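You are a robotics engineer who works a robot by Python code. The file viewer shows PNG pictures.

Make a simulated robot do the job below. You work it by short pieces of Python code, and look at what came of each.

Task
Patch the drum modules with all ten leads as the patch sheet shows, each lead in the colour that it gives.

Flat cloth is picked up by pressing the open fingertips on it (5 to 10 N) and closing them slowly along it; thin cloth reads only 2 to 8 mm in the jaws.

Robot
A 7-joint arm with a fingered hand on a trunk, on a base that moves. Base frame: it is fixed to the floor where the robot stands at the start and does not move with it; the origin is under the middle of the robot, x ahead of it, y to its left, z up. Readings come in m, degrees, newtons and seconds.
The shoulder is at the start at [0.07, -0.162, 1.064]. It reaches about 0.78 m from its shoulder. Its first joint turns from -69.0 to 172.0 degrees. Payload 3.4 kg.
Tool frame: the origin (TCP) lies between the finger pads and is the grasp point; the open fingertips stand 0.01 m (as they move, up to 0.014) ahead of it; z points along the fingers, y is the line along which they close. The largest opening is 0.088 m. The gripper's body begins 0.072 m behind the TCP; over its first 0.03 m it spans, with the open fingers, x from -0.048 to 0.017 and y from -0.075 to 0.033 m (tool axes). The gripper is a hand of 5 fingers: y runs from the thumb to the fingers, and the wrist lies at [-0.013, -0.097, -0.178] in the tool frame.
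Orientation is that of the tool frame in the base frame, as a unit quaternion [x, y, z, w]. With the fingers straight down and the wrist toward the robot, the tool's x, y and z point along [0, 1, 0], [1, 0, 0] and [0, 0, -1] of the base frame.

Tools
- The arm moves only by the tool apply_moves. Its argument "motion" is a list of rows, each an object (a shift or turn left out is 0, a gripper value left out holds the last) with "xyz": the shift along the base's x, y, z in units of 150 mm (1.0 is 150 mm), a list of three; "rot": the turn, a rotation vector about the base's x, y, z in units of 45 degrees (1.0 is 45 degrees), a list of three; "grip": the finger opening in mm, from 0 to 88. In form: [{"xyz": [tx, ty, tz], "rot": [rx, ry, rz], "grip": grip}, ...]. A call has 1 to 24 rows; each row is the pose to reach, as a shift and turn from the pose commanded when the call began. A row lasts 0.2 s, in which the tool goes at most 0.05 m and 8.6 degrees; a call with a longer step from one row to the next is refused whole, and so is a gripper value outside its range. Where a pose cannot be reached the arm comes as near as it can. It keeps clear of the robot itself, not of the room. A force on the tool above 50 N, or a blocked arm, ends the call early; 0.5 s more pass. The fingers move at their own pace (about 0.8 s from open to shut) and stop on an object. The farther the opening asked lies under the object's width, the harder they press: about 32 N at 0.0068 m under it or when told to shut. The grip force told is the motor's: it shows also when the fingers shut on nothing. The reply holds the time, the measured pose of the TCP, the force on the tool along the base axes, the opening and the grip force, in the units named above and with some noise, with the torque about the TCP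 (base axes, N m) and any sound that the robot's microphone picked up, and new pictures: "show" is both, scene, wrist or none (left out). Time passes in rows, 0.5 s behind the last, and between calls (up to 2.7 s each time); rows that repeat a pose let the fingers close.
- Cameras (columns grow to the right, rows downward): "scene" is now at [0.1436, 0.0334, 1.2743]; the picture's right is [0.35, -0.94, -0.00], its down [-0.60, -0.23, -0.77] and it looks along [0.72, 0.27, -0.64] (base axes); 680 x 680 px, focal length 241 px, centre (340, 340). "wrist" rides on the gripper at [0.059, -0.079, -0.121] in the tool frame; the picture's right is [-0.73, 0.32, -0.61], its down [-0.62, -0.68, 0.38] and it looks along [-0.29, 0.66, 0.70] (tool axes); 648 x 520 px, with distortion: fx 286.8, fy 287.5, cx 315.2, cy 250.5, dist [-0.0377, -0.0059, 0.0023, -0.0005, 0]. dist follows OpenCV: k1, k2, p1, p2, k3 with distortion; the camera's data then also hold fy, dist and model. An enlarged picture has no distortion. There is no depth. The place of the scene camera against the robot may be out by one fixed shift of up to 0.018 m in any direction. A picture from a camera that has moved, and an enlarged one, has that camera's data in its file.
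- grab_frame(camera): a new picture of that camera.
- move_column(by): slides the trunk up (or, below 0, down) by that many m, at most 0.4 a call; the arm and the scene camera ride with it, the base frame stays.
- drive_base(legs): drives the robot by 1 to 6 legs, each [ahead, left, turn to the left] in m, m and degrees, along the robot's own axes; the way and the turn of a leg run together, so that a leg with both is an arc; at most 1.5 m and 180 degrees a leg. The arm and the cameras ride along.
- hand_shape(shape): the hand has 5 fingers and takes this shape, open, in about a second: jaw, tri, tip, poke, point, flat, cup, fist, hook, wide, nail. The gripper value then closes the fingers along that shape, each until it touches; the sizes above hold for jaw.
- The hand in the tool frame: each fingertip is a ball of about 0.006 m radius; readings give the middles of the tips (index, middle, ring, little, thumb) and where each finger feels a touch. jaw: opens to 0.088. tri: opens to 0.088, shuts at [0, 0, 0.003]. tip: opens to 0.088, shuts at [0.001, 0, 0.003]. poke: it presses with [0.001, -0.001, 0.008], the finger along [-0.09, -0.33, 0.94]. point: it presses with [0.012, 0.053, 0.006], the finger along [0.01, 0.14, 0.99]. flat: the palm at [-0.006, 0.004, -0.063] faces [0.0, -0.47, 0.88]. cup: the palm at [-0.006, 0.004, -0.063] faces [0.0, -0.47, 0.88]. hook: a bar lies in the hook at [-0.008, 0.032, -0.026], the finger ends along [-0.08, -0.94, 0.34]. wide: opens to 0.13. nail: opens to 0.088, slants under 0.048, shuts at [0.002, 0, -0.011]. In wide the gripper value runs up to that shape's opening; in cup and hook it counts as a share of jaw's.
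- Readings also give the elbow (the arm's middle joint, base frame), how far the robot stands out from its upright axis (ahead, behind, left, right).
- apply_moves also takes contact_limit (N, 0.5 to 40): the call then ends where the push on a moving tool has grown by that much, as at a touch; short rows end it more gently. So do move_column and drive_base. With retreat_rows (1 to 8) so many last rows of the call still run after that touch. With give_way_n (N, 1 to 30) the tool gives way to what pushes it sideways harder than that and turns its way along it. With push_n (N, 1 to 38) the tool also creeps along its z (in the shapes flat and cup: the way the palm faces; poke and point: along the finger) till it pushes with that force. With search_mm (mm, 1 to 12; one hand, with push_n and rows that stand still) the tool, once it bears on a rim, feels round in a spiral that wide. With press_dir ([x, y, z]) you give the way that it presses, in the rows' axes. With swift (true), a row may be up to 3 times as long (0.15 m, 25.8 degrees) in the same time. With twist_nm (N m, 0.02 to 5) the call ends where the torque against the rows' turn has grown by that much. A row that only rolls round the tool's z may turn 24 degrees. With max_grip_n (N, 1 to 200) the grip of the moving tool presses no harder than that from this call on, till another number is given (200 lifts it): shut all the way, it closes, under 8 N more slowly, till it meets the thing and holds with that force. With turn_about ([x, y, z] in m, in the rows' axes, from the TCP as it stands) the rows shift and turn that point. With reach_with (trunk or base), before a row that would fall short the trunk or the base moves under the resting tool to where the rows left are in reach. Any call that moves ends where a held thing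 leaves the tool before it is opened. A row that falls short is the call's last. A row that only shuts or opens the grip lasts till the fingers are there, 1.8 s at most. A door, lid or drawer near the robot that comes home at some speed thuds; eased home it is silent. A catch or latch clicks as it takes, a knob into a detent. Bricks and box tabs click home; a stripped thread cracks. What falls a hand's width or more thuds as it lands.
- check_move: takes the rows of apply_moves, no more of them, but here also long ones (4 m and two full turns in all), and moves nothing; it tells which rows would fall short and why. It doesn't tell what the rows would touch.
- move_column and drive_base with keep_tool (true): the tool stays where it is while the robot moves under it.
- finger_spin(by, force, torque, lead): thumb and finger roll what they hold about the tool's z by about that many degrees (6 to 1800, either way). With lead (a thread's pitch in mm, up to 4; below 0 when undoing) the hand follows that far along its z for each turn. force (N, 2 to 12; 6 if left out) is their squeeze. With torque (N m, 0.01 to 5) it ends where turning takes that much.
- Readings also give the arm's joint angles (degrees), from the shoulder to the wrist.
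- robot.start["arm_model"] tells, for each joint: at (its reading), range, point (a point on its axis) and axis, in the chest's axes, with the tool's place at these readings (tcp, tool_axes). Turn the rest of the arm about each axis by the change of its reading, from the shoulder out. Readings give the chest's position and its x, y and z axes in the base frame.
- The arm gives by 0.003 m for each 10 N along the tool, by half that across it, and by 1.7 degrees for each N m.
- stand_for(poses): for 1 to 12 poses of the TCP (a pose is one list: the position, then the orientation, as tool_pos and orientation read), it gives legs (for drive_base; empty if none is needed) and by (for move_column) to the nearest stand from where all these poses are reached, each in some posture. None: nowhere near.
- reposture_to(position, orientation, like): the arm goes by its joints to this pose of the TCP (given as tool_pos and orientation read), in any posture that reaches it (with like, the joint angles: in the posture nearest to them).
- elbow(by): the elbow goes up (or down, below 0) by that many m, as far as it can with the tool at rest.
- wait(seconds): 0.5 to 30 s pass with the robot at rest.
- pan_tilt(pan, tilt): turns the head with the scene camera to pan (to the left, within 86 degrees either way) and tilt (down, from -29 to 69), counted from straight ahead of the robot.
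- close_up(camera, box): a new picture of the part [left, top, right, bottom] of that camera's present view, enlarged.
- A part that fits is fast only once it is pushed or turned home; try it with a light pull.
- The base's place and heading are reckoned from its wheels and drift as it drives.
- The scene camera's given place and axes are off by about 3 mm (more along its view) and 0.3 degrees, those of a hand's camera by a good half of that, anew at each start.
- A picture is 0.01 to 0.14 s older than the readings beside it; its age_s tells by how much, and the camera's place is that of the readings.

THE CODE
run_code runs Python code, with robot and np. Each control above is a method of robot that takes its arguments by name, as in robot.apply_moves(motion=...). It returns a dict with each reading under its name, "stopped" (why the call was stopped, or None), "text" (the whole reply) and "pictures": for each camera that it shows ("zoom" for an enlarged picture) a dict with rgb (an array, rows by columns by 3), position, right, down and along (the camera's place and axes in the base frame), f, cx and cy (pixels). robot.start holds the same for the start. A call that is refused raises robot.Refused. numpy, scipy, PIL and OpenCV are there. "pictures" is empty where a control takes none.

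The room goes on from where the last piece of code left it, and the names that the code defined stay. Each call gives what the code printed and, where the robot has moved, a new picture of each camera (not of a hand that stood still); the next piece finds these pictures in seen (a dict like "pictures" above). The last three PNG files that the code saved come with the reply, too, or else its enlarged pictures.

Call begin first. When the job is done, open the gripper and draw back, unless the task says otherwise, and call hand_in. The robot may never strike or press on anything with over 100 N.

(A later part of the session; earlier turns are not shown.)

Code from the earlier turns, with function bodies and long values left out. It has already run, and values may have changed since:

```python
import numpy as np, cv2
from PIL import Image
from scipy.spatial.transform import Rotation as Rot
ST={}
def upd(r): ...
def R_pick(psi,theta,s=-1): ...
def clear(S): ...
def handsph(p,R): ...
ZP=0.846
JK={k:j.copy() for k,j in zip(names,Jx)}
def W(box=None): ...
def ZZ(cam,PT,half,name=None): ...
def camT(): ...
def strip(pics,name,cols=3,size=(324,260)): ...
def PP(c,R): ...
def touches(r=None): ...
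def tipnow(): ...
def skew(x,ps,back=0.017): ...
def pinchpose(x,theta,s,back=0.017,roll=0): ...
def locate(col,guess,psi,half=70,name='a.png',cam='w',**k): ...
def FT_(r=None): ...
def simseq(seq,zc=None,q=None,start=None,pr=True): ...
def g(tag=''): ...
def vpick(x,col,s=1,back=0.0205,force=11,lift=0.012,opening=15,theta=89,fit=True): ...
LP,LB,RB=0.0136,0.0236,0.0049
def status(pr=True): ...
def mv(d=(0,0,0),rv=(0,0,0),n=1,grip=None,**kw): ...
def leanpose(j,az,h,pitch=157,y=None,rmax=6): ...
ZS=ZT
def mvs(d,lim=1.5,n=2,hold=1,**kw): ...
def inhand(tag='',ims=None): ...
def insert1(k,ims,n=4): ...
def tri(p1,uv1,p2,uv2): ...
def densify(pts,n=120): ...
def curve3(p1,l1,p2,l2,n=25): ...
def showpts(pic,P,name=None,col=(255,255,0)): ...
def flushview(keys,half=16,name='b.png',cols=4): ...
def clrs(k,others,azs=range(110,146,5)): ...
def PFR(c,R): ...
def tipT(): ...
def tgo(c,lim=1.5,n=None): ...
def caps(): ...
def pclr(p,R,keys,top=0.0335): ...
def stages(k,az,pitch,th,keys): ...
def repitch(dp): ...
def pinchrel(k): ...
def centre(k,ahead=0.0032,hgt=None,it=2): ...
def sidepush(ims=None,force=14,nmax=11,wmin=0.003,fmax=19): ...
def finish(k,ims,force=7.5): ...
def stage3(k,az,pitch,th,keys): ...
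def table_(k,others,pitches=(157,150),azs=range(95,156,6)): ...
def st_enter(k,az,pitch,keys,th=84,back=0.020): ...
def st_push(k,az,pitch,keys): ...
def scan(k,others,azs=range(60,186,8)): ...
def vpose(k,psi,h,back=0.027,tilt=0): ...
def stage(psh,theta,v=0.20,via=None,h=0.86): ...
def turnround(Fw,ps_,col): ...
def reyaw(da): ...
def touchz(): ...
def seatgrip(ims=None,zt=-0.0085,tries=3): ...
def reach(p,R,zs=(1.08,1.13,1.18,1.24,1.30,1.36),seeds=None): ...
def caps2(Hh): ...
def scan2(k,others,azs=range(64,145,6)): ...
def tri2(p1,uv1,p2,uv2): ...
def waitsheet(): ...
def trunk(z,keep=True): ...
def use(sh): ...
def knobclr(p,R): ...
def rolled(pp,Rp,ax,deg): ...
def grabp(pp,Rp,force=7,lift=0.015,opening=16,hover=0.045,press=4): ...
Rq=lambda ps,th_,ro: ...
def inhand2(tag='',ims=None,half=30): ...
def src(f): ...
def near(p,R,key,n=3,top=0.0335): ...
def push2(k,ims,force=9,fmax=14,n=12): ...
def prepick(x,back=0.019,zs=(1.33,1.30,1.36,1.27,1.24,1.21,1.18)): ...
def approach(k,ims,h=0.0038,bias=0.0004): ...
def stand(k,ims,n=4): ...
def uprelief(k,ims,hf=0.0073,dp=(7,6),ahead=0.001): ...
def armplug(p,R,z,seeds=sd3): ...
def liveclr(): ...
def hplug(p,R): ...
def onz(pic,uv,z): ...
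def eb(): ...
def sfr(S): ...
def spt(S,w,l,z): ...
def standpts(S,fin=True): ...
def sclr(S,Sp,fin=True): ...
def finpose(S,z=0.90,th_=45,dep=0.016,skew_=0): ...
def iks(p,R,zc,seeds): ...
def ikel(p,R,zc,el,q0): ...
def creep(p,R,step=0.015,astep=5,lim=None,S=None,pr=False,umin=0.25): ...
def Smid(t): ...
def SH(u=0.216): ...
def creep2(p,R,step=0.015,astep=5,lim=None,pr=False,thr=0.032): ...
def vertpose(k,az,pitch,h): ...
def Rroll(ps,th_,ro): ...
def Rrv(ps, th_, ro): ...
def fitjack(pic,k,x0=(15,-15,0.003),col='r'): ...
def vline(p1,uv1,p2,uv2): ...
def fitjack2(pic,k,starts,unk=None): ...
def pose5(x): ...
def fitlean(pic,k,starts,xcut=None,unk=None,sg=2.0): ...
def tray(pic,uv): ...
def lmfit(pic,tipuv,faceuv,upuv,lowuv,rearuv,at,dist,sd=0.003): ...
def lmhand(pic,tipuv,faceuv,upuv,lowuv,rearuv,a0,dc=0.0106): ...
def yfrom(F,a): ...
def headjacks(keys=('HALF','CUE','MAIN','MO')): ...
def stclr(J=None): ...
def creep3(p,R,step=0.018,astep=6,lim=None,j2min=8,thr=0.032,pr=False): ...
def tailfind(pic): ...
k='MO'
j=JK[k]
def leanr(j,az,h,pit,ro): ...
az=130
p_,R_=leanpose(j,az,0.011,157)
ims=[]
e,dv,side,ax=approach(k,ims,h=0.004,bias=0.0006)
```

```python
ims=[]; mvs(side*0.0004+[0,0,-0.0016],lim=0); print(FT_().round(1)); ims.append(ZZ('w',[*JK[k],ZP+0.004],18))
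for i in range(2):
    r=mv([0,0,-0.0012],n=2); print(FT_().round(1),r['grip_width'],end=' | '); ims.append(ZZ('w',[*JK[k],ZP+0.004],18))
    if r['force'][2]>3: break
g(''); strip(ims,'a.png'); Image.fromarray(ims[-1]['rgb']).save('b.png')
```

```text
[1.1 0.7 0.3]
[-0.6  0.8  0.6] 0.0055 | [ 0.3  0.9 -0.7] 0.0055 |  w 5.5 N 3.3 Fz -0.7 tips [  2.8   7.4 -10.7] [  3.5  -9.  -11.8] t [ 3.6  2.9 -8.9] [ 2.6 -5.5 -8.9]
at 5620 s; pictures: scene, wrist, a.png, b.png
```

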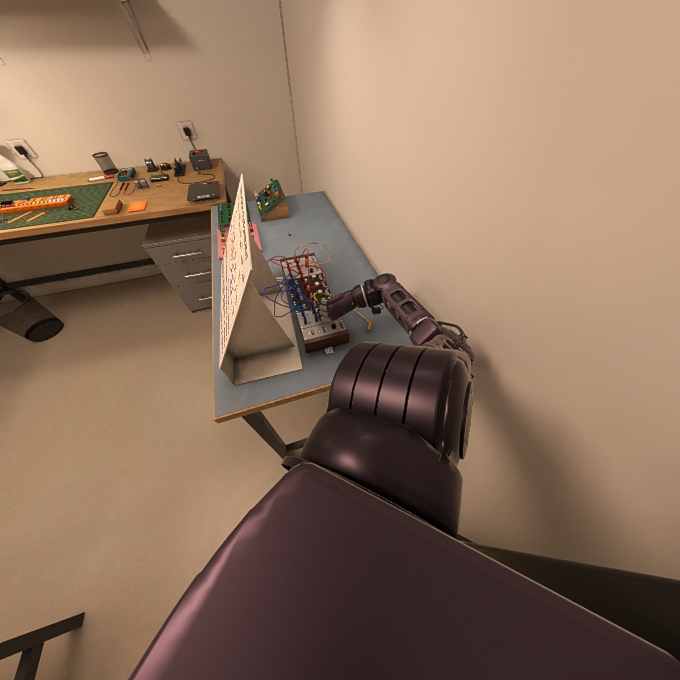

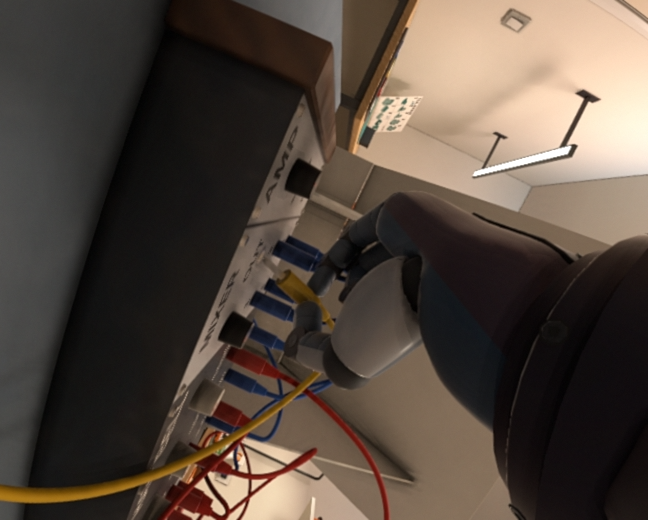

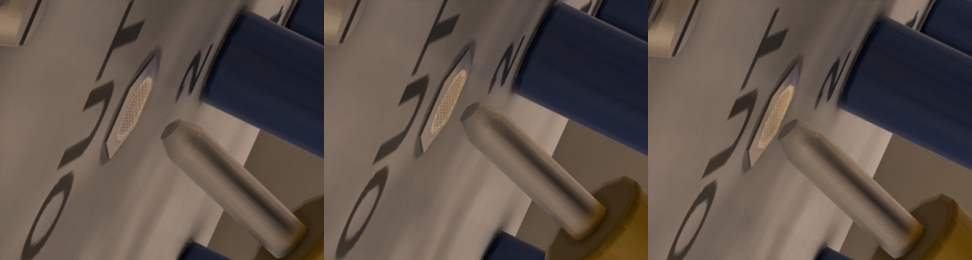

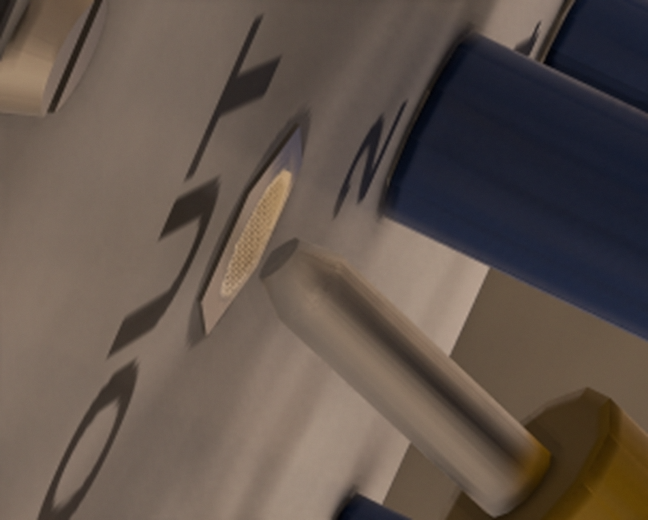

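```python
ims=[]
for d in (side*0.0006+[0,0,-0.0012],np.array([0,0,-0.0011])):
    r=mv(d,n=2); print(FT_().round(1),r['grip_width'],end=' | '); ims.append(ZZ('w',[*JK[k],ZP+0.004],18))
    if r['force'][2]>3: break
g(''); strip(ims,'a.png'); Image.fromarray(ims[-1]['rgb']).save('b.png')
```

```text
[-0.2  0.4  0.5] 0.0055 | [-1.6 -0.2  0.2] 0.0054 |  w 5.4 N 2.8 Fz 0.2 tips [ 3.2  8.1 -9.9] [  1.6  -9.8 -11.5] t [ 2.8  3.5 -8.8] [ 2.1 -5.2 -7.9]
at 5621 s; pictures: scene, wrist, a.png, b.png
```

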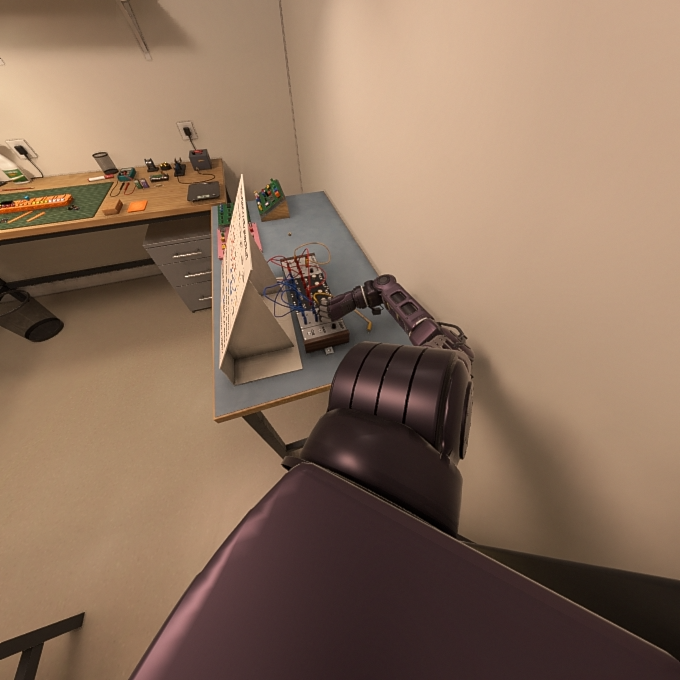

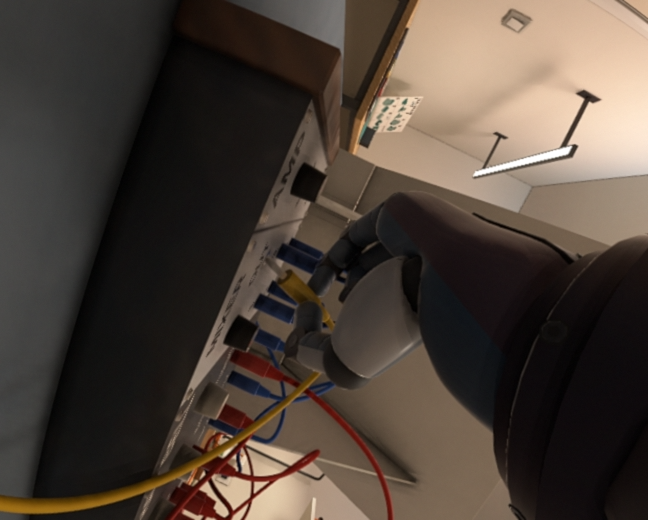

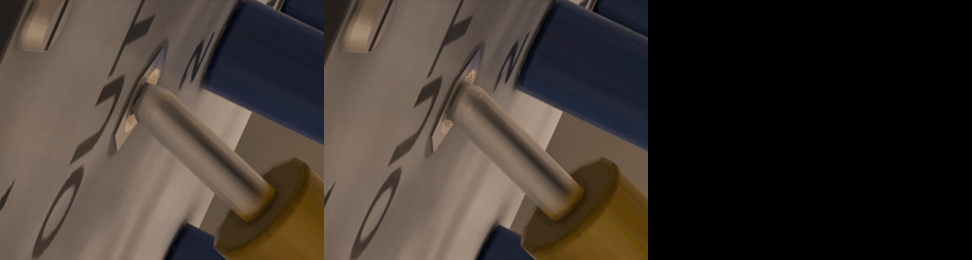

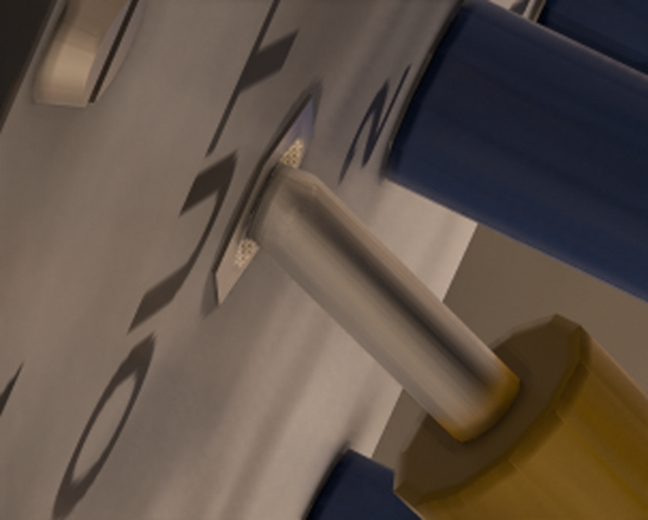

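```python
ims=[]; tp,aw=tipnow(); hd=aw[:2]/np.linalg.norm(aw[:2]); print(hd,np.linalg.norm(aw[:2])*0.0333); p00=camT()[0]
for dh,dz in [(0.0004,-0.0007),(0.003,0.0008),(0.003,0.0006),(0.003,0.0002)]:
    r=mv(np.r_[hd*dh,dz],n=2); print(FT_().round(1),end=' '); g(''); ims.append(W([225,235,345,331]))
    if r['grip_width']<0.0025 or r['force'][2]>5: break
print((camT()[0]-p00)*1000); eb(); ims.append(ZZ('w',[*JK[k],ZP+0.004],18)); strip(ims,'a.png')
```

```text
[ 0.618  -0.7862] 0.016324899187172313
[-0.2 -0.3  0.7]  w 5.4 N 3.3 Fz 0.7 tips [ 3.2  8.1 -9.9] [  1.6  -9.8 -11.5] t [ 3.   3.4 -7.3] [ 2.5 -6.3 -7.3]
[-0.4 -0.2  0.8]  w 5.4 N 3.0 Fz 0.8 tips [ 3.2  8.1 -9.9] [  1.6  -9.8 -11.5] t [ 1.5  3.  -7.1] [-0.6 -6.2 -5.9]
[-0.9 -0.7  0. ]  w 5.4 N 3.4 Fz 0.0 tips [ 3.2  8.1 -9.9] [  1.6  -9.8 -11.5] t [ 0.8  2.9 -6.2] [-0.9 -6.2 -5.1]
[-0.1 -0.2 -0.1]  w 0.1 N 3.9 Fz -0.1 tips [ 3.4  4.3 -9.1] [  1.2  -5.8 -10.5] t None None
[ 4.4804 -7.4028  0.6584]
elbow [ 0.51  -0.117  1.008] [ -24.   43.   42.   71.  120.  -74. -168.] 1.211 stopped in row 2: the held thing left the tool; the commanded pose is now the measured one []
at 5625 s; pictures: scene, wrist, a.png
```

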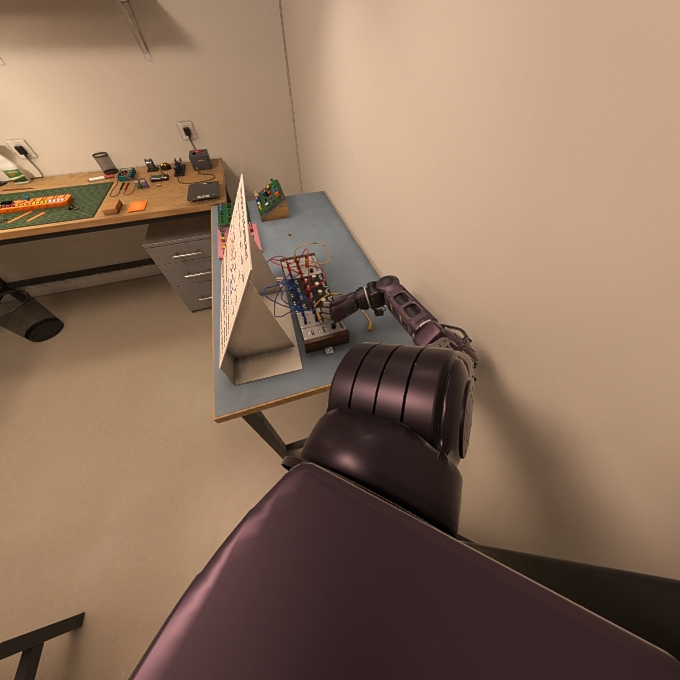

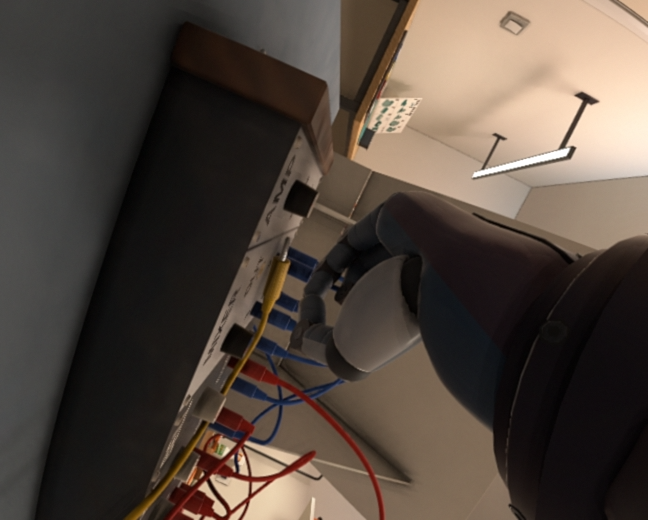

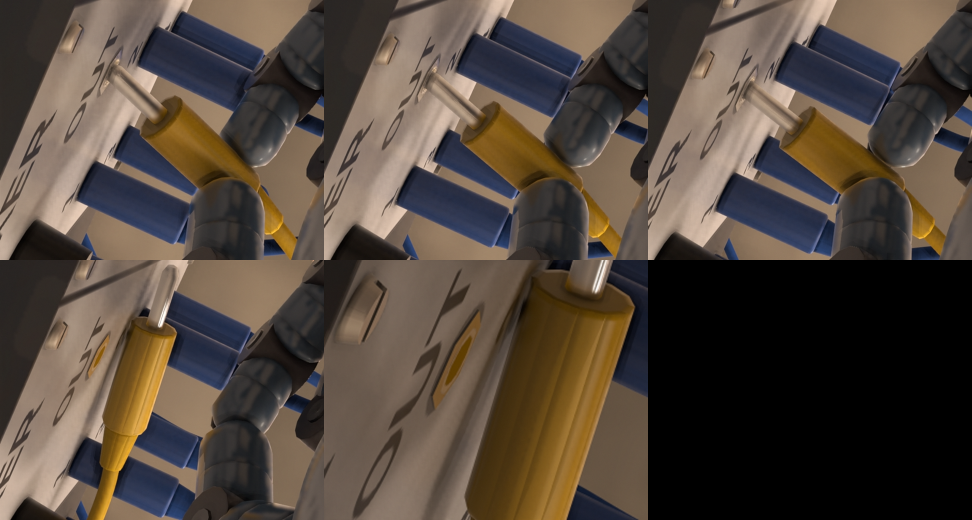

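```python
r=upd(robot.move_column(by=0.05)); eb(); r=mv(grip=16,n=3,max_grip_n=5)
ok=creep3(*PP([0.39,0.19,0.94],R_pick(-75,135,1)),lim=3)
b=ZZ('h',[0.42,0.19,0.84],60,'b.png')
```

```text
elbow [ 0.512 -0.116  1.056] [ -25.   43.   42.   72.  120.  -74. -168.] 1.26 None []
[e-] [e-] [e-] [e-] elbow [ 0.525 -0.155  1.052] [ -30.   37.   55.   91.   93.  -67. -121.] 1.26 None []
stand (0.264, 0.137)
at 5638 s; pictures: scene, wrist, b.png
```

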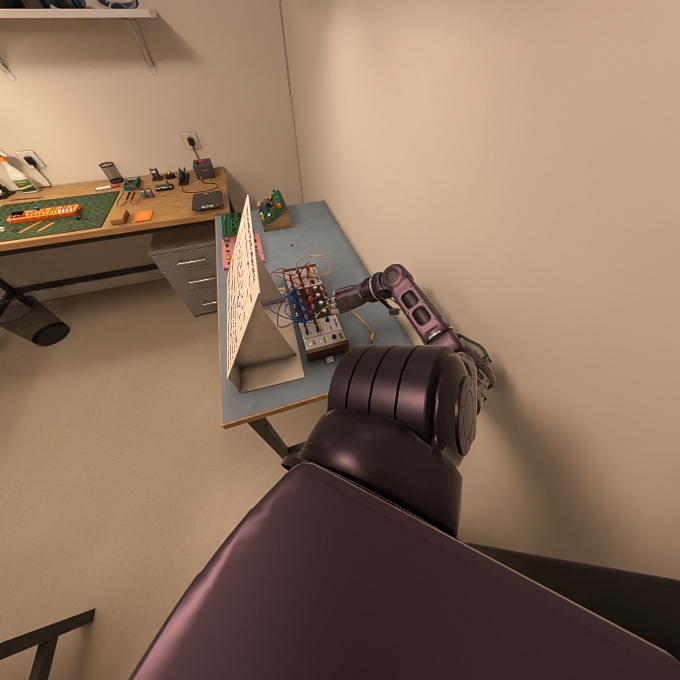

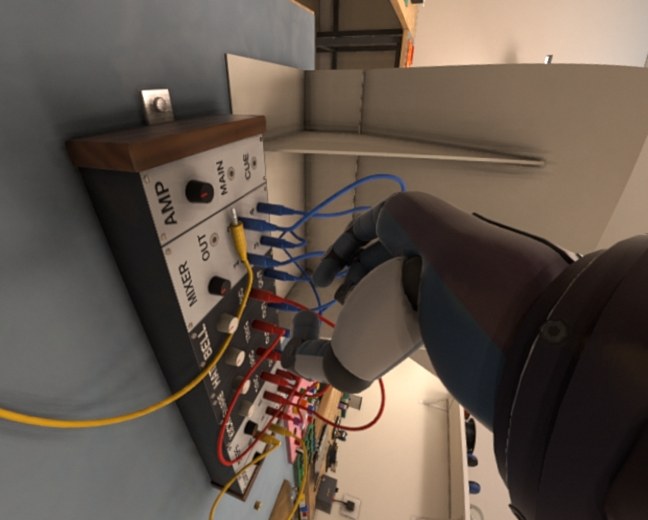

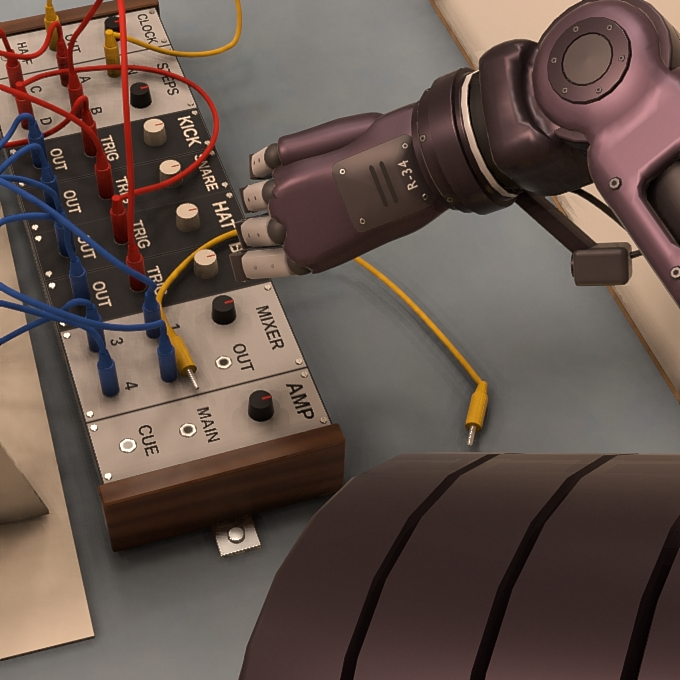

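```python
f_=onz(b,(475,423),ZS+RB); x,q_=locate('y',f_[:2],-120,half=22,name='b.png',cam='h')
for t2 in (84,92,100):
    for ph in (225,233):
        pp,Rp=pinchpose(skew(x,ph,back=0.018),t2,1,back=0.018); cl=clear(handsph(pp,Rp)); print(t2,ph,cl['wall'],reach(pp,Rp,zs=(1.24,1.3,1.34),seeds=[[-5,40,50,60,50,-60,-60]]))
```

```text
plug [   0.483     0.1329 -121.6099] fit 0.82 255
84 225 -0.014 [(1.24, -0.001, 64, -76), (1.3, -0.001, 46, -68), (1.34, -0.001, 20, -63)]
84 233 -0.019 [(1.24, -0.007, 59, -79), (1.3, -0.007, 38, -72)]
92 225 0.003 [(1.24, 0.015, 73, -70), (1.3, 0.015, 58, -63), (1.34, 0.015, 42, -58)]
92 233 -0.005 [(1.24, 0.007, 69, -73), (1.3, 0.007, 52, -66), (1.34, 0.007, 33, -62)]
100 225 0.019 [(1.24, 0.032, 80, -64), (1.3, 0.032, 66, -56), (1.34, 0.032, 53, -51)]
100 233 0.009 [(1.24, 0.021, 76, -67), (1.3, 0.021, 61, -60), (1.34, 0.021, 47, -56)]
at 5638 s; pictures: b.png
```

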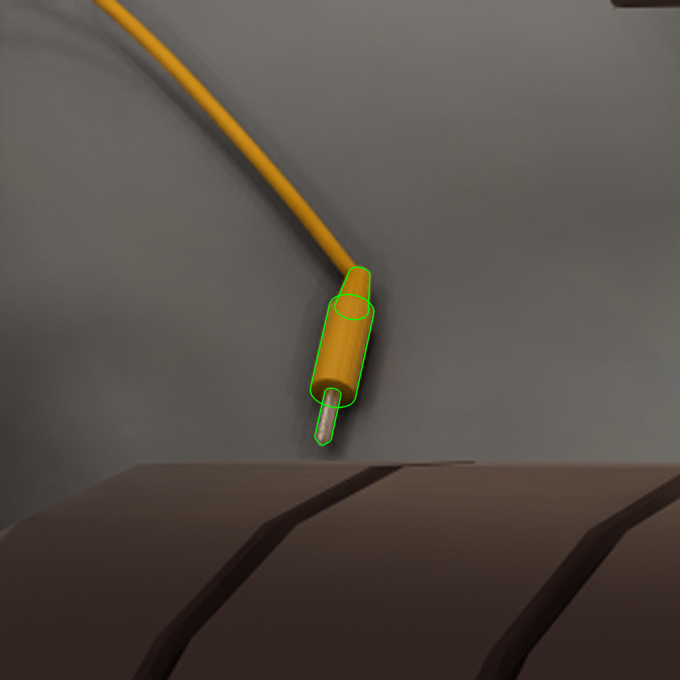

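```python
upd(robot.elbow(by=-0.03)); eb()
r=upd(robot.move_column(by=0.04)); eb()
xs=skew(x,230,back=0.017); pp,Rp=pinchpose(xs,103,1,back=0.017)
for w in [PP([0.42,0.18,0.94],R_pick(250,118,1)),PP([0.47,0.155,0.89],R_pick(230,105,1)),(pp+[0,0,0.03],Rp)]:
    ok=creep3(*w,lim=3,step=0.02,astep=7)
    if not ok: break
status(); x,q_=locate('y',x[:2],x[2],name='b.png')
```

```text
elbow [ 0.483 -0.147  1.021] [ -20.   32.   60.   91.   84.  -78. -121.] 1.261 None []
elbow [ 0.484 -0.149  1.059] [ -20.   32.   61.   91.   83.  -79. -121.] 1.299 None []
elbow [ 0.494 -0.178  1.057] [-26.  29.  56.  98.  63. -65. -77.] 1.3 None []
stand (0.251, 0.16)
elbow [ 0.485 -0.192  1.051] [-26.  25.  60.  89.  59. -64. -64.] 1.3 None []
stand (0.273, 0.21)
elbow [ 0.48  -0.187  1.05 ] [-24.  26.  59.  75.  65. -59. -77.] 1.3 None []
stand (0.27, 0.223)
TCP [0.495 0.15  0.825] zc 1.3 J [-24.  26.  59.  75.  65. -59. -77.] arm {'wall': 0.03} hand {'wall': 0.017}
plug [   0.483     0.1358 -122.1559] fit 0.82 230
at 5655 s; pictures: scene, wrist, b.png
```

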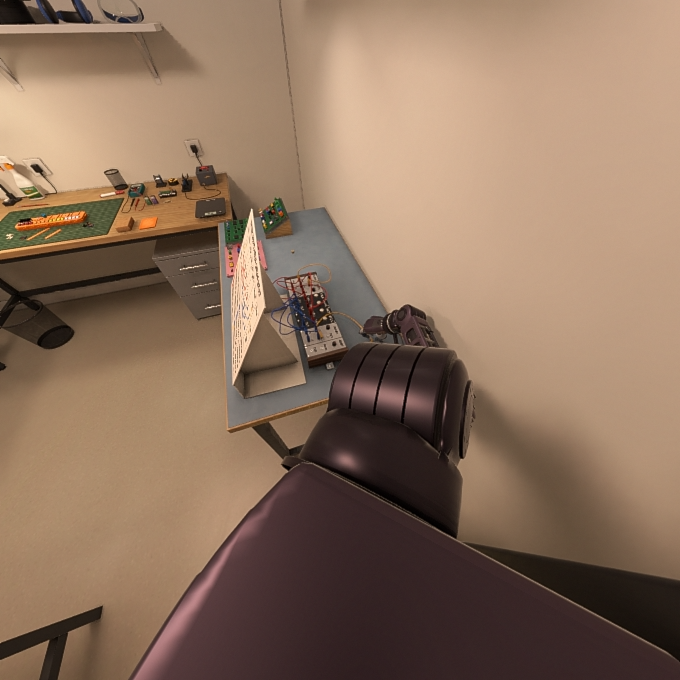

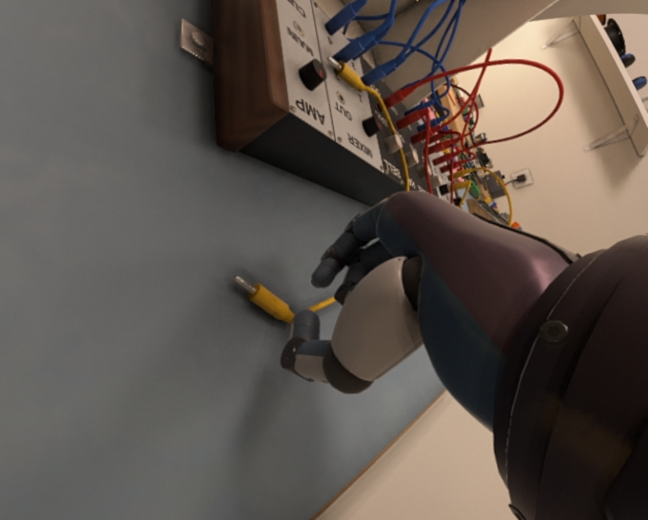

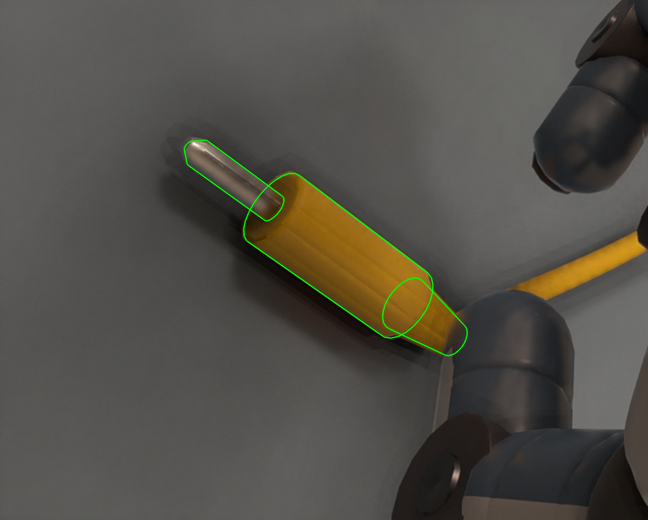

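```python
xs=skew(x,231,back=0.018)
vpick(xs,'y',back=0.018,force=7,theta=102,fit=False); eb()
ST['y']=np.array([-102,-6,0.018,-0.002,-0.001]); ims=[]; inhand('',ims); strip(ims,'a.png')
```

```text
TCP [0.495 0.153 0.82 ] zc 1.3 J [-23.  27.  58.  72.  66. -60. -78.] arm {'wall': 0.028} hand {'wall': 0.016}
down: err mm [ 0.5 -0.9  0.4] F [1.1, 0.2, 3.3]
lift w 6.0 N 3.3 Fz -0.2 tips [  2.7   7.8 -10.8] [  2.4 -10.9 -10.5] t [ 2.2  4.3 -9.3] [ 2.7 -5.5 -9.5]
elbow [ 0.478 -0.169  1.047] [-22.  27.  57.  68.  67. -58. -82.] 1.3 None []
 hand [-99.8  -3.5  18.4  -2.9  -0.9] q 166 grip 0.006 3.3
at 5665 s; pictures: scene, wrist, pick.png, a.png
```

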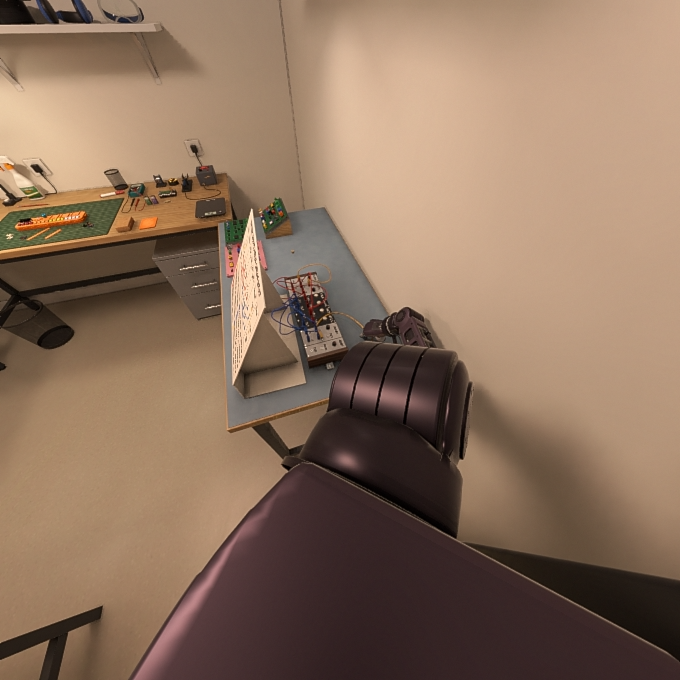

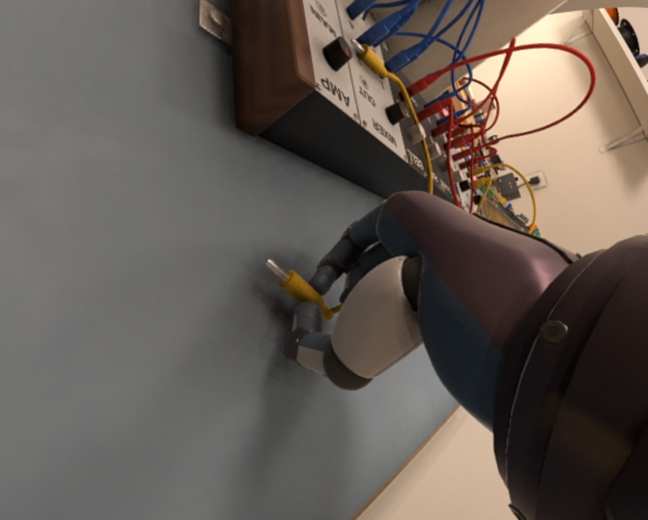

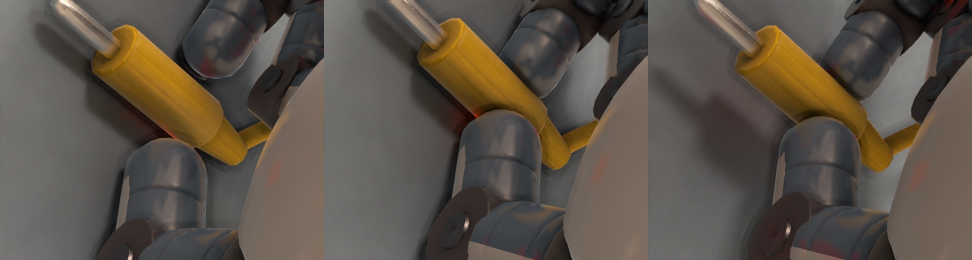

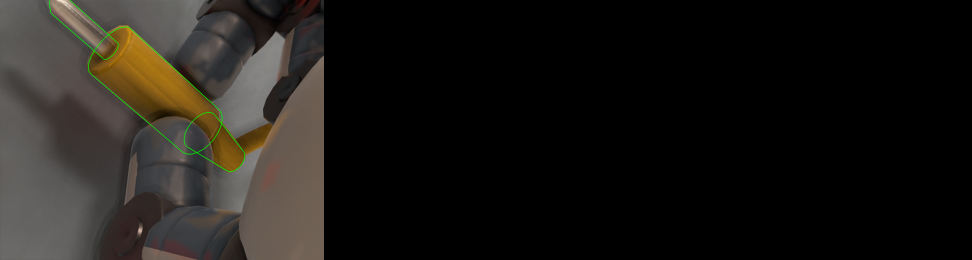

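```python
ok=creep3(*PP([0.48,0.18,0.88],Rroll(218,100,8)),lim=3,step=0.025); g('')
r=upd(robot.move_column(by=0.14)); eb(); g(''); ims=[ZZ('h',[0.40,0.22,0.87],55)]
for c,R_ in [((0.47,0.24,1.06),Rroll(208,96,25)),((0.465,0.245,1.125),Rroll(204,94,35))]:
    ok=creep3(*PP(c,R_),lim=2.5,step=0.02); g(''); ims.append(ZZ('h',[0.40,0.22,0.87],55))
    if not ok: break
strip(ims,'a.png')
```

```text
elbow [ 0.476 -0.177  1.045] [-21.  25.  62.  81.  62. -58. -60.] 1.3 None []
stand (0.266, 0.231)
 w 6.0 N 3.4 Fz -0.8 tips [  2.7   7.8 -10.8] [  2.4 -10.9 -10.5] t [  2.2   3.9 -10. ] [ 3.5 -6.4 -9.9]
elbow [ 0.471 -0.179  1.184] [-21.  25.  62.  81.  62. -58. -61.] 1.44 None []
 w 6.1 N 3.0 Fz -0.4 tips [  2.7   7.8 -10.8] [  3.   -9.2 -11.4] t [  2.8   3.4 -10.1] [ 3.5 -6.5 -9.2]
elbow [ 0.45  -0.15   1.176] [-12.  26.  67.  76.  70. -51. -64.] 1.44 None []
stand (0.25, 0.244)
 w 5.8 N 3.0 Fz -0.1 tips [  2.9   7.3 -10.7] [  1.4 -10.5 -11.2] t [ 1.4  3.6 -9.5] [ 2.5 -5.9 -9.7]
elbow [ 0.443 -0.158  1.171] [-12.  23.  71.  87.  71. -50. -56.] 1.44 None []
stand (0.251, 0.233)
 w 5.5 N 3.5 Fz 0.0 tips [  2.9   7.3 -10.7] [  1.4 -10.5 -11.2] t [ 1.7  4.1 -9.5] [  3.3  -6.4 -10.6]
at 5682 s; pictures: scene, wrist, a.png
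```

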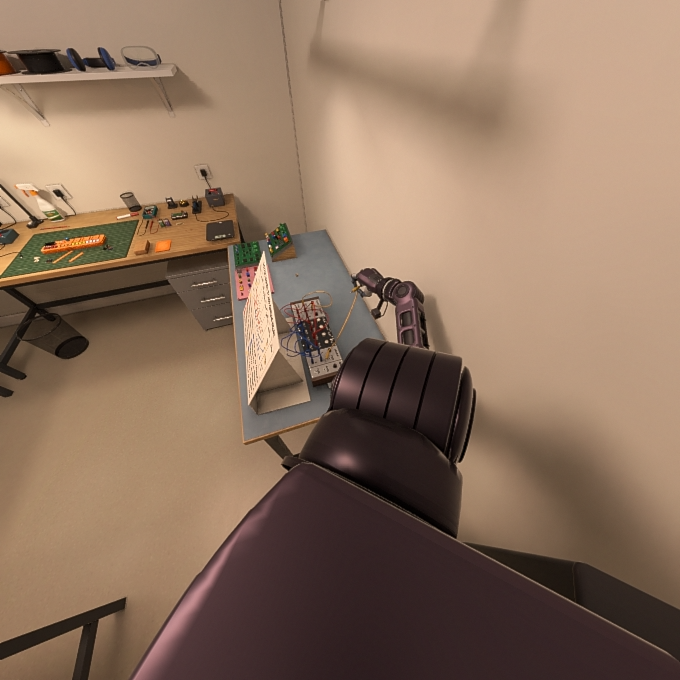

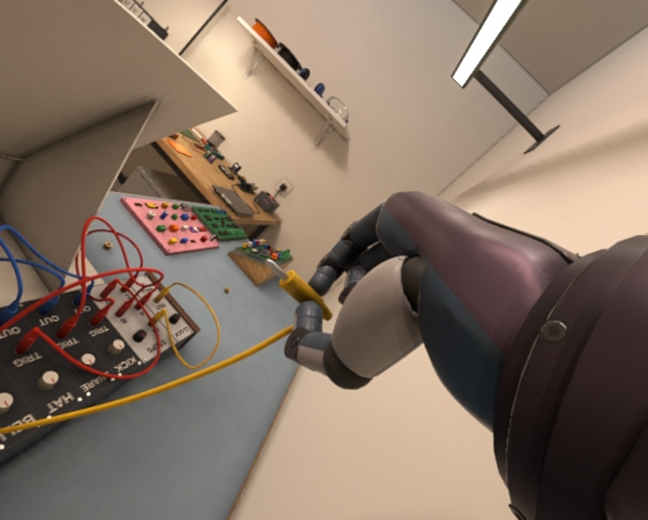

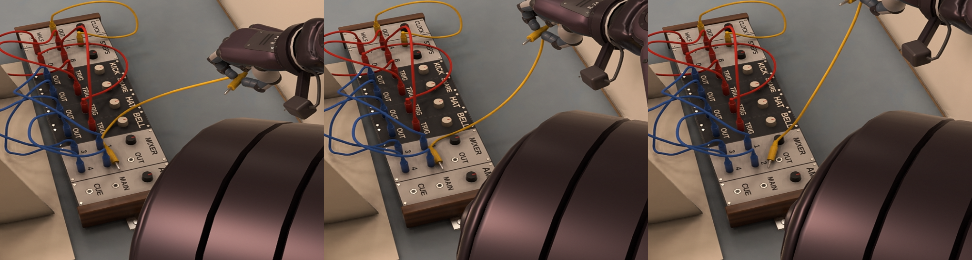

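```python
ims=[]
for c,R_ in [((0.462,0.215,1.16),Rroll(203,94,38)),((0.465,0.195,1.185),Rroll(202,94,40))]:
    ok=creep3(*PP(c,R_),lim=2,step=0.012); g(''); ims.append(ZZ('h',[0.40,0.19,0.87],55))
    if not ok: break
strip(ims,'a.png',cols=2); Image.fromarray(ims[-1]['rgb']).save('b.png')
```

```text
elbow [ 0.443 -0.192  1.166] [-16.  19.  74.  98.  71. -51. -51.] 1.44 None []
stand (0.266, 0.232)
 w 5.4 N 3.5 Fz 0.3 tips [  2.9   7.3 -10.7] [  1.1 -10.7 -11.2] t [ 2.   3.3 -9.1] [  2.4  -5.6 -10.3]
elbow [ 0.445 -0.202  1.165] [-17.  17.  77. 105.  71. -53. -47.] 1.441 None []
stand (0.277, 0.24)
 w 5.4 N 2.9 Fz 0.3 tips [  2.9   7.3 -10.7] [  1.1 -10.7 -11.2] t [ 3.1  4.5 -9. ] [  3.1  -5.6 -10.3]
at 5690 s; pictures: scene, wrist, a.png, b.png
```

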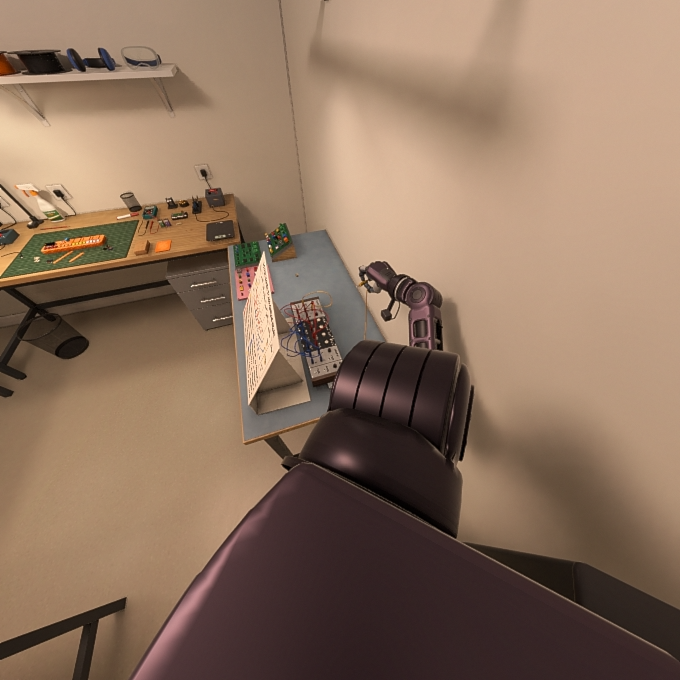

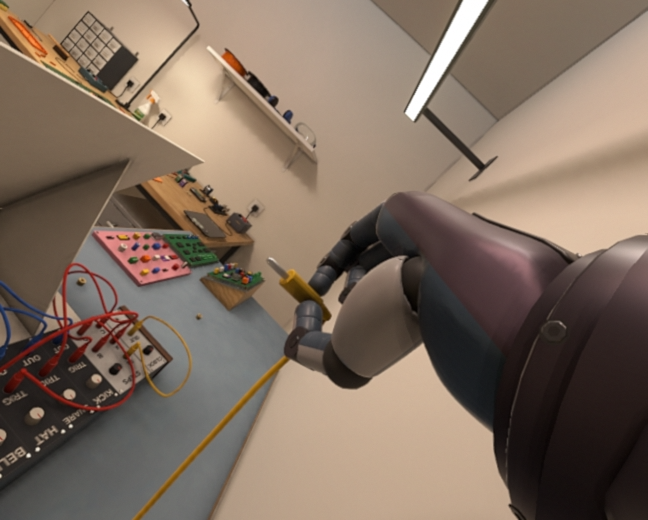

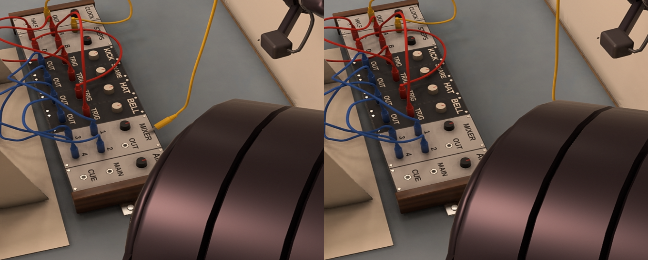

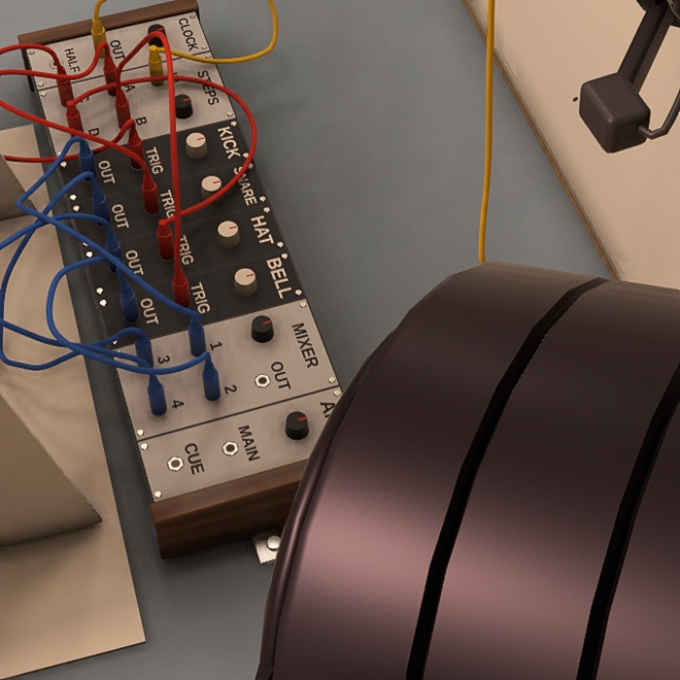

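```python
Rd=Rroll(204,94,40)
ok=creep3(*PP((0.435,0.10,1.165),Rd),lim=2,step=0.012); g(''); upd(robot.wait(seconds=2))
ims=[]
for c,R_ in [((0.435,0.103,1.135),Rd),((0.445,0.135,1.11),Rd),((0.455,0.165,1.07),Rroll(204,94,28)),((0.46,0.18,1.01),Rroll(205,95,10))]:
    if not ok: break
    ok=creep3(*PP(c,R_),lim=3,step=0.018); g('')
sw=W(); Image.fromarray(sw['rgb']).save('a.png')
```

```text
[e+] [e+] [e+] elbow [ 0.481 -0.324  1.197] [-40.   4.  67. 120.  83. -35. -48.] 1.439 None []
stand (0.315, 0.22)
 w 6.3 N 3.3 Fz -0.4 tips [  3.6   7.5 -10.1] [  1.7 -11.1 -10.9] t [ 1.6  3.6 -8.3] [  2.9  -6.4 -10.4]
[e+] elbow [ 0.489 -0.324  1.206] [-42.   6.  60. 115.  90. -26. -56.] 1.442 None []
stand (0.305, 0.214)
 w 6.3 N 3.2 Fz 0.0 tips [  3.6   7.5 -10.1] [  1.7 -11.1 -10.9] t [ 2.2  4.4 -7.7] [  3.4  -5.9 -10.2]
elbow [ 0.487 -0.291  1.194] [-37.  10.  60. 104.  96. -29. -65.] 1.442 None []
stand (0.302, 0.223)
 w 6.2 N 2.3 Fz 0.7 tips [  3.6   7.5 -10.1] [  2.8  -9.8 -10. ] t [ 2.4  4.  -9. ] [  2.9  -5.6 -10.5]
elbow [ 0.514 -0.247  1.209] [-38.  21.  54.  97.  78. -28. -45.] 1.439 None []
stand (0.292, 0.226)
 w 6.2 N 3.3 Fz 0.0 tips [  3.6   7.5 -10.1] [  2.  -10.2 -11. ] t [ 1.6  3.3 -8.9] [  3.3  -6.3 -10. ]
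[e-] elbow [ 0.495 -0.195  1.198] [-29.  27.  50.  85.  59. -42. -35.] 1.44 None []
stand (0.269, 0.22)
 w 5.9 N 3.5 Fz 0.2 tips [  3.6   7.5 -10.1] [  2.   -9.5 -10.8] t [ 3.2  5.  -8.4] [  3.1  -5.  -10.1]
at 5720 s; pictures: scene, wrist, a.png
```

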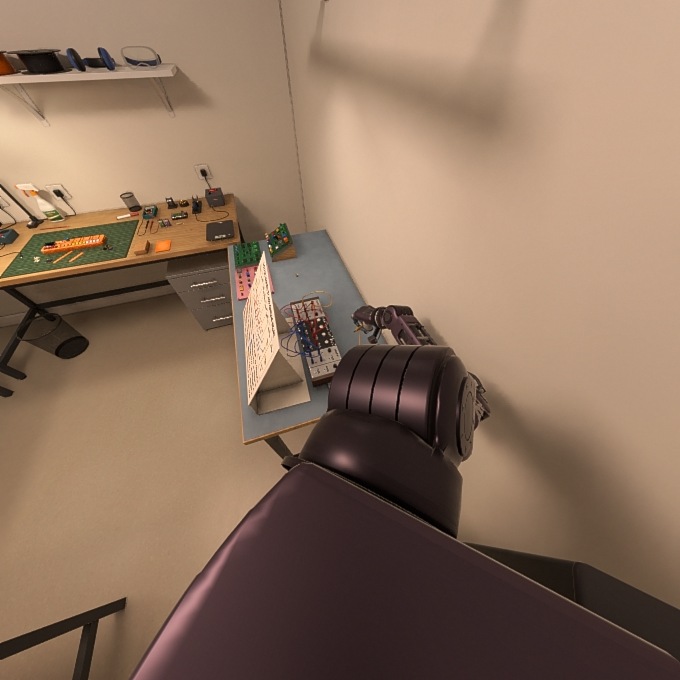

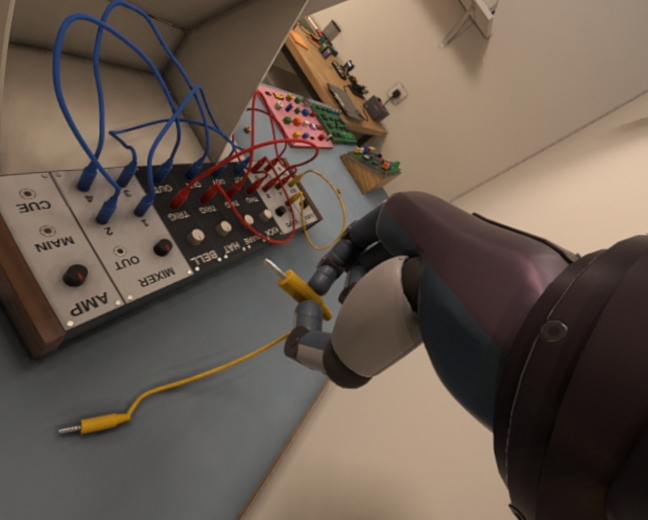

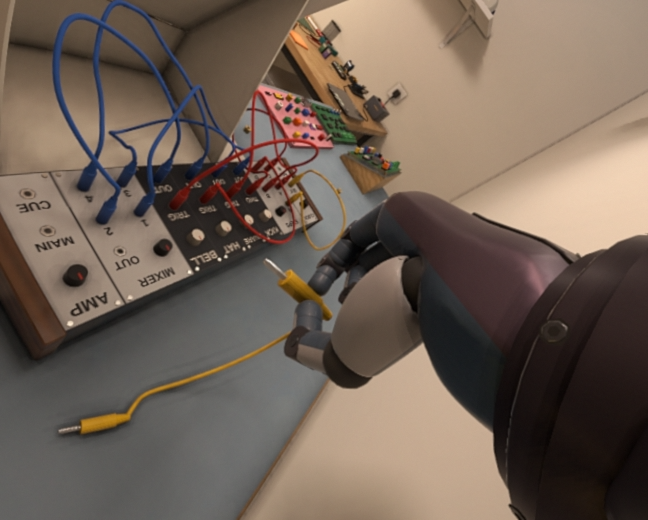

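```python
f_=onz(sw,(82,427),ZS+RB); e_=onz(sw,(128,418),ZS+RB); ps=np.degrees(np.arctan2(*(f_-e_)[[1,0]])); print(f_,e_,ps)
xt,q_=locate('y',f_[:2],ps,half=50,name=None); ims=[]
for c,R_ in [((0.46,0.185,0.96),Rroll(210,98,3)),((0.458,0.19,0.91),Rroll(220,100,0))]:
    ok=creep3(*PP(c,R_),lim=3,step=0.018); g(''); ims.append(W())
    try: xt,q_=locate('y',xt[:2],xt[2],half=55,name=None,search=0.016)
    except Exception as e_: print(e_)
    if not ok: break
strip(ims,'a.png',cols=2)
```

```text
[0.4572 0.121  0.8049] [0.4726 0.1487 0.8049] -118.96677152878415
plug [   0.4568    0.12   -117.6918] fit 0.89 240
elbow [ 0.49  -0.164  1.198] [-25.  31.  43.  73.  59. -40. -42.] 1.44 None []
stand (0.255, 0.228)
 w 5.9 N 3.2 Fz -0.1 tips [  3.6   7.5 -10.1] [  2.   -9.5 -10.8] t [ 2.5  4.3 -9.7] [ 3.  -5.4 -9.8]
plug [   0.457    0.12  -117.722] fit 0.91 240
elbow [ 0.465 -0.125  1.197] [-16.  34.  37.  54.  72. -38. -68.] 1.44 None []
stand (0.242, 0.214)
 w 5.9 N 3.6 Fz 0.4 tips [  3.6   7.5 -10.1] [  2.   -9.5 -10.8] t [ 3.1  4.2 -9.3] [ 2.6 -4.5 -9.8]
plug [   0.4585    0.1218 -117.9637] fit 0.91 204
at 5727 s; pictures: scene, wrist, a.png
```

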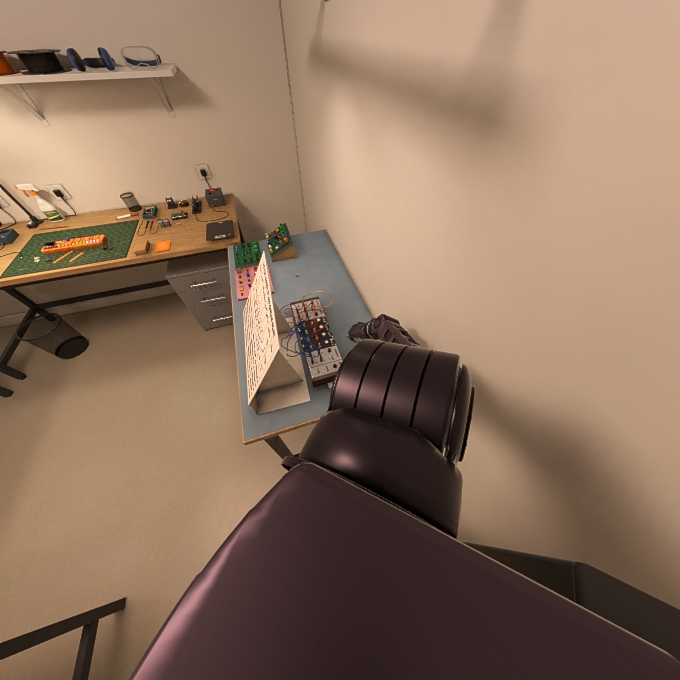

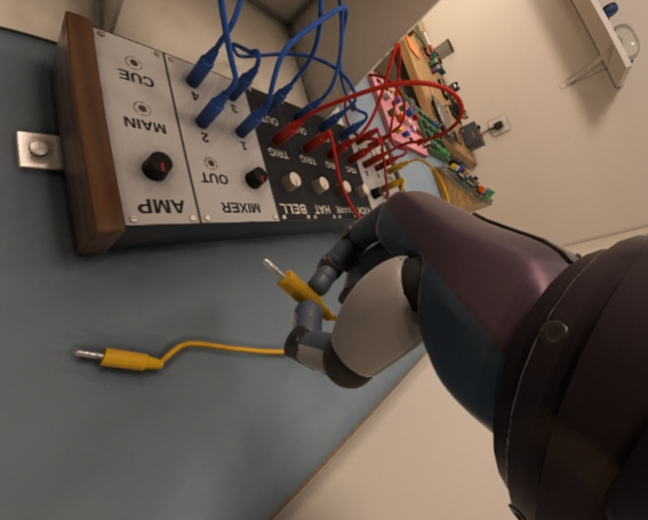

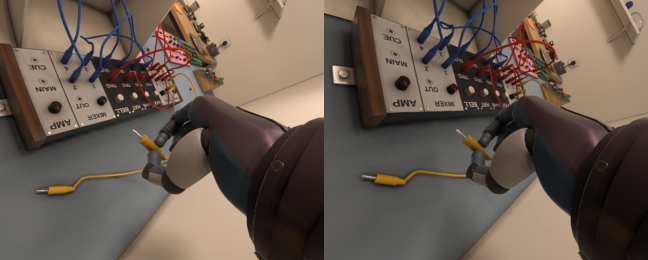

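```python
trunk(1.30); eb(); ims=[]; inhand('',ims)
for c,R_ in [((0.452,0.225,0.875),R_pick(235,100,1)),((0.449,0.255,0.835),R_pick(245,100,1))]:
    ok=creep3(*PP(c,R_),lim=3,step=0.018); g('')
    if not ok: break
trunk(1.24); eb(); status(); inhand('',ims)
b=ZZ('h',[0.46,0.23,0.82],60,'b.png'); strip(ims,'a.png')
```

```text
elbow [ 0.441 -0.147  1.032] [-10.  25.  65.  88.  45. -76. -56.] 1.3 None []
 hand [-94.5  -0.6  18.9  -4.1  -0.7] q 159 grip 0.0055 2.8
elbow [ 0.457 -0.104  1.066] [ -9.  36.  55.  65.  59. -69. -75.] 1.3 None []
stand (0.231, 0.207)
 w 5.5 N 3.1 Fz -0.2 tips [  3.6   7.5 -10.1] [  2.4 -10.2 -11.6] t [ 2.2  4.9 -8.2] [ 3.  -5.  -8.7]
elbow [ 0.435 -0.018  1.113] [  10.   48.   47.   25.   64.  -64. -105.] 1.3 None []
stand (0.177, 0.208)
 w 5.5 N 3.4 Fz -0.7 tips [  3.6   7.5 -10.1] [  2.4 -10.2 -11.6] t [ 2.   4.2 -9.8] [ 2.1 -4.8 -8.9]
elbow [ 0.46 -0.05  1.04] [ -2.  46.  50.  50.  65. -72. -87.] 1.241 None []
TCP [0.449 0.257 0.827] zc 1.24 J [ -2.  46.  50.  50.  65. -72. -87.] arm {} hand {'case': 0.011}
 hand [-92.2  -1.2  18.7  -4.5  -0.6] q 183 grip 0.0055 3.6
at 5741 s; pictures: scene, wrist, b.png, a.png
```

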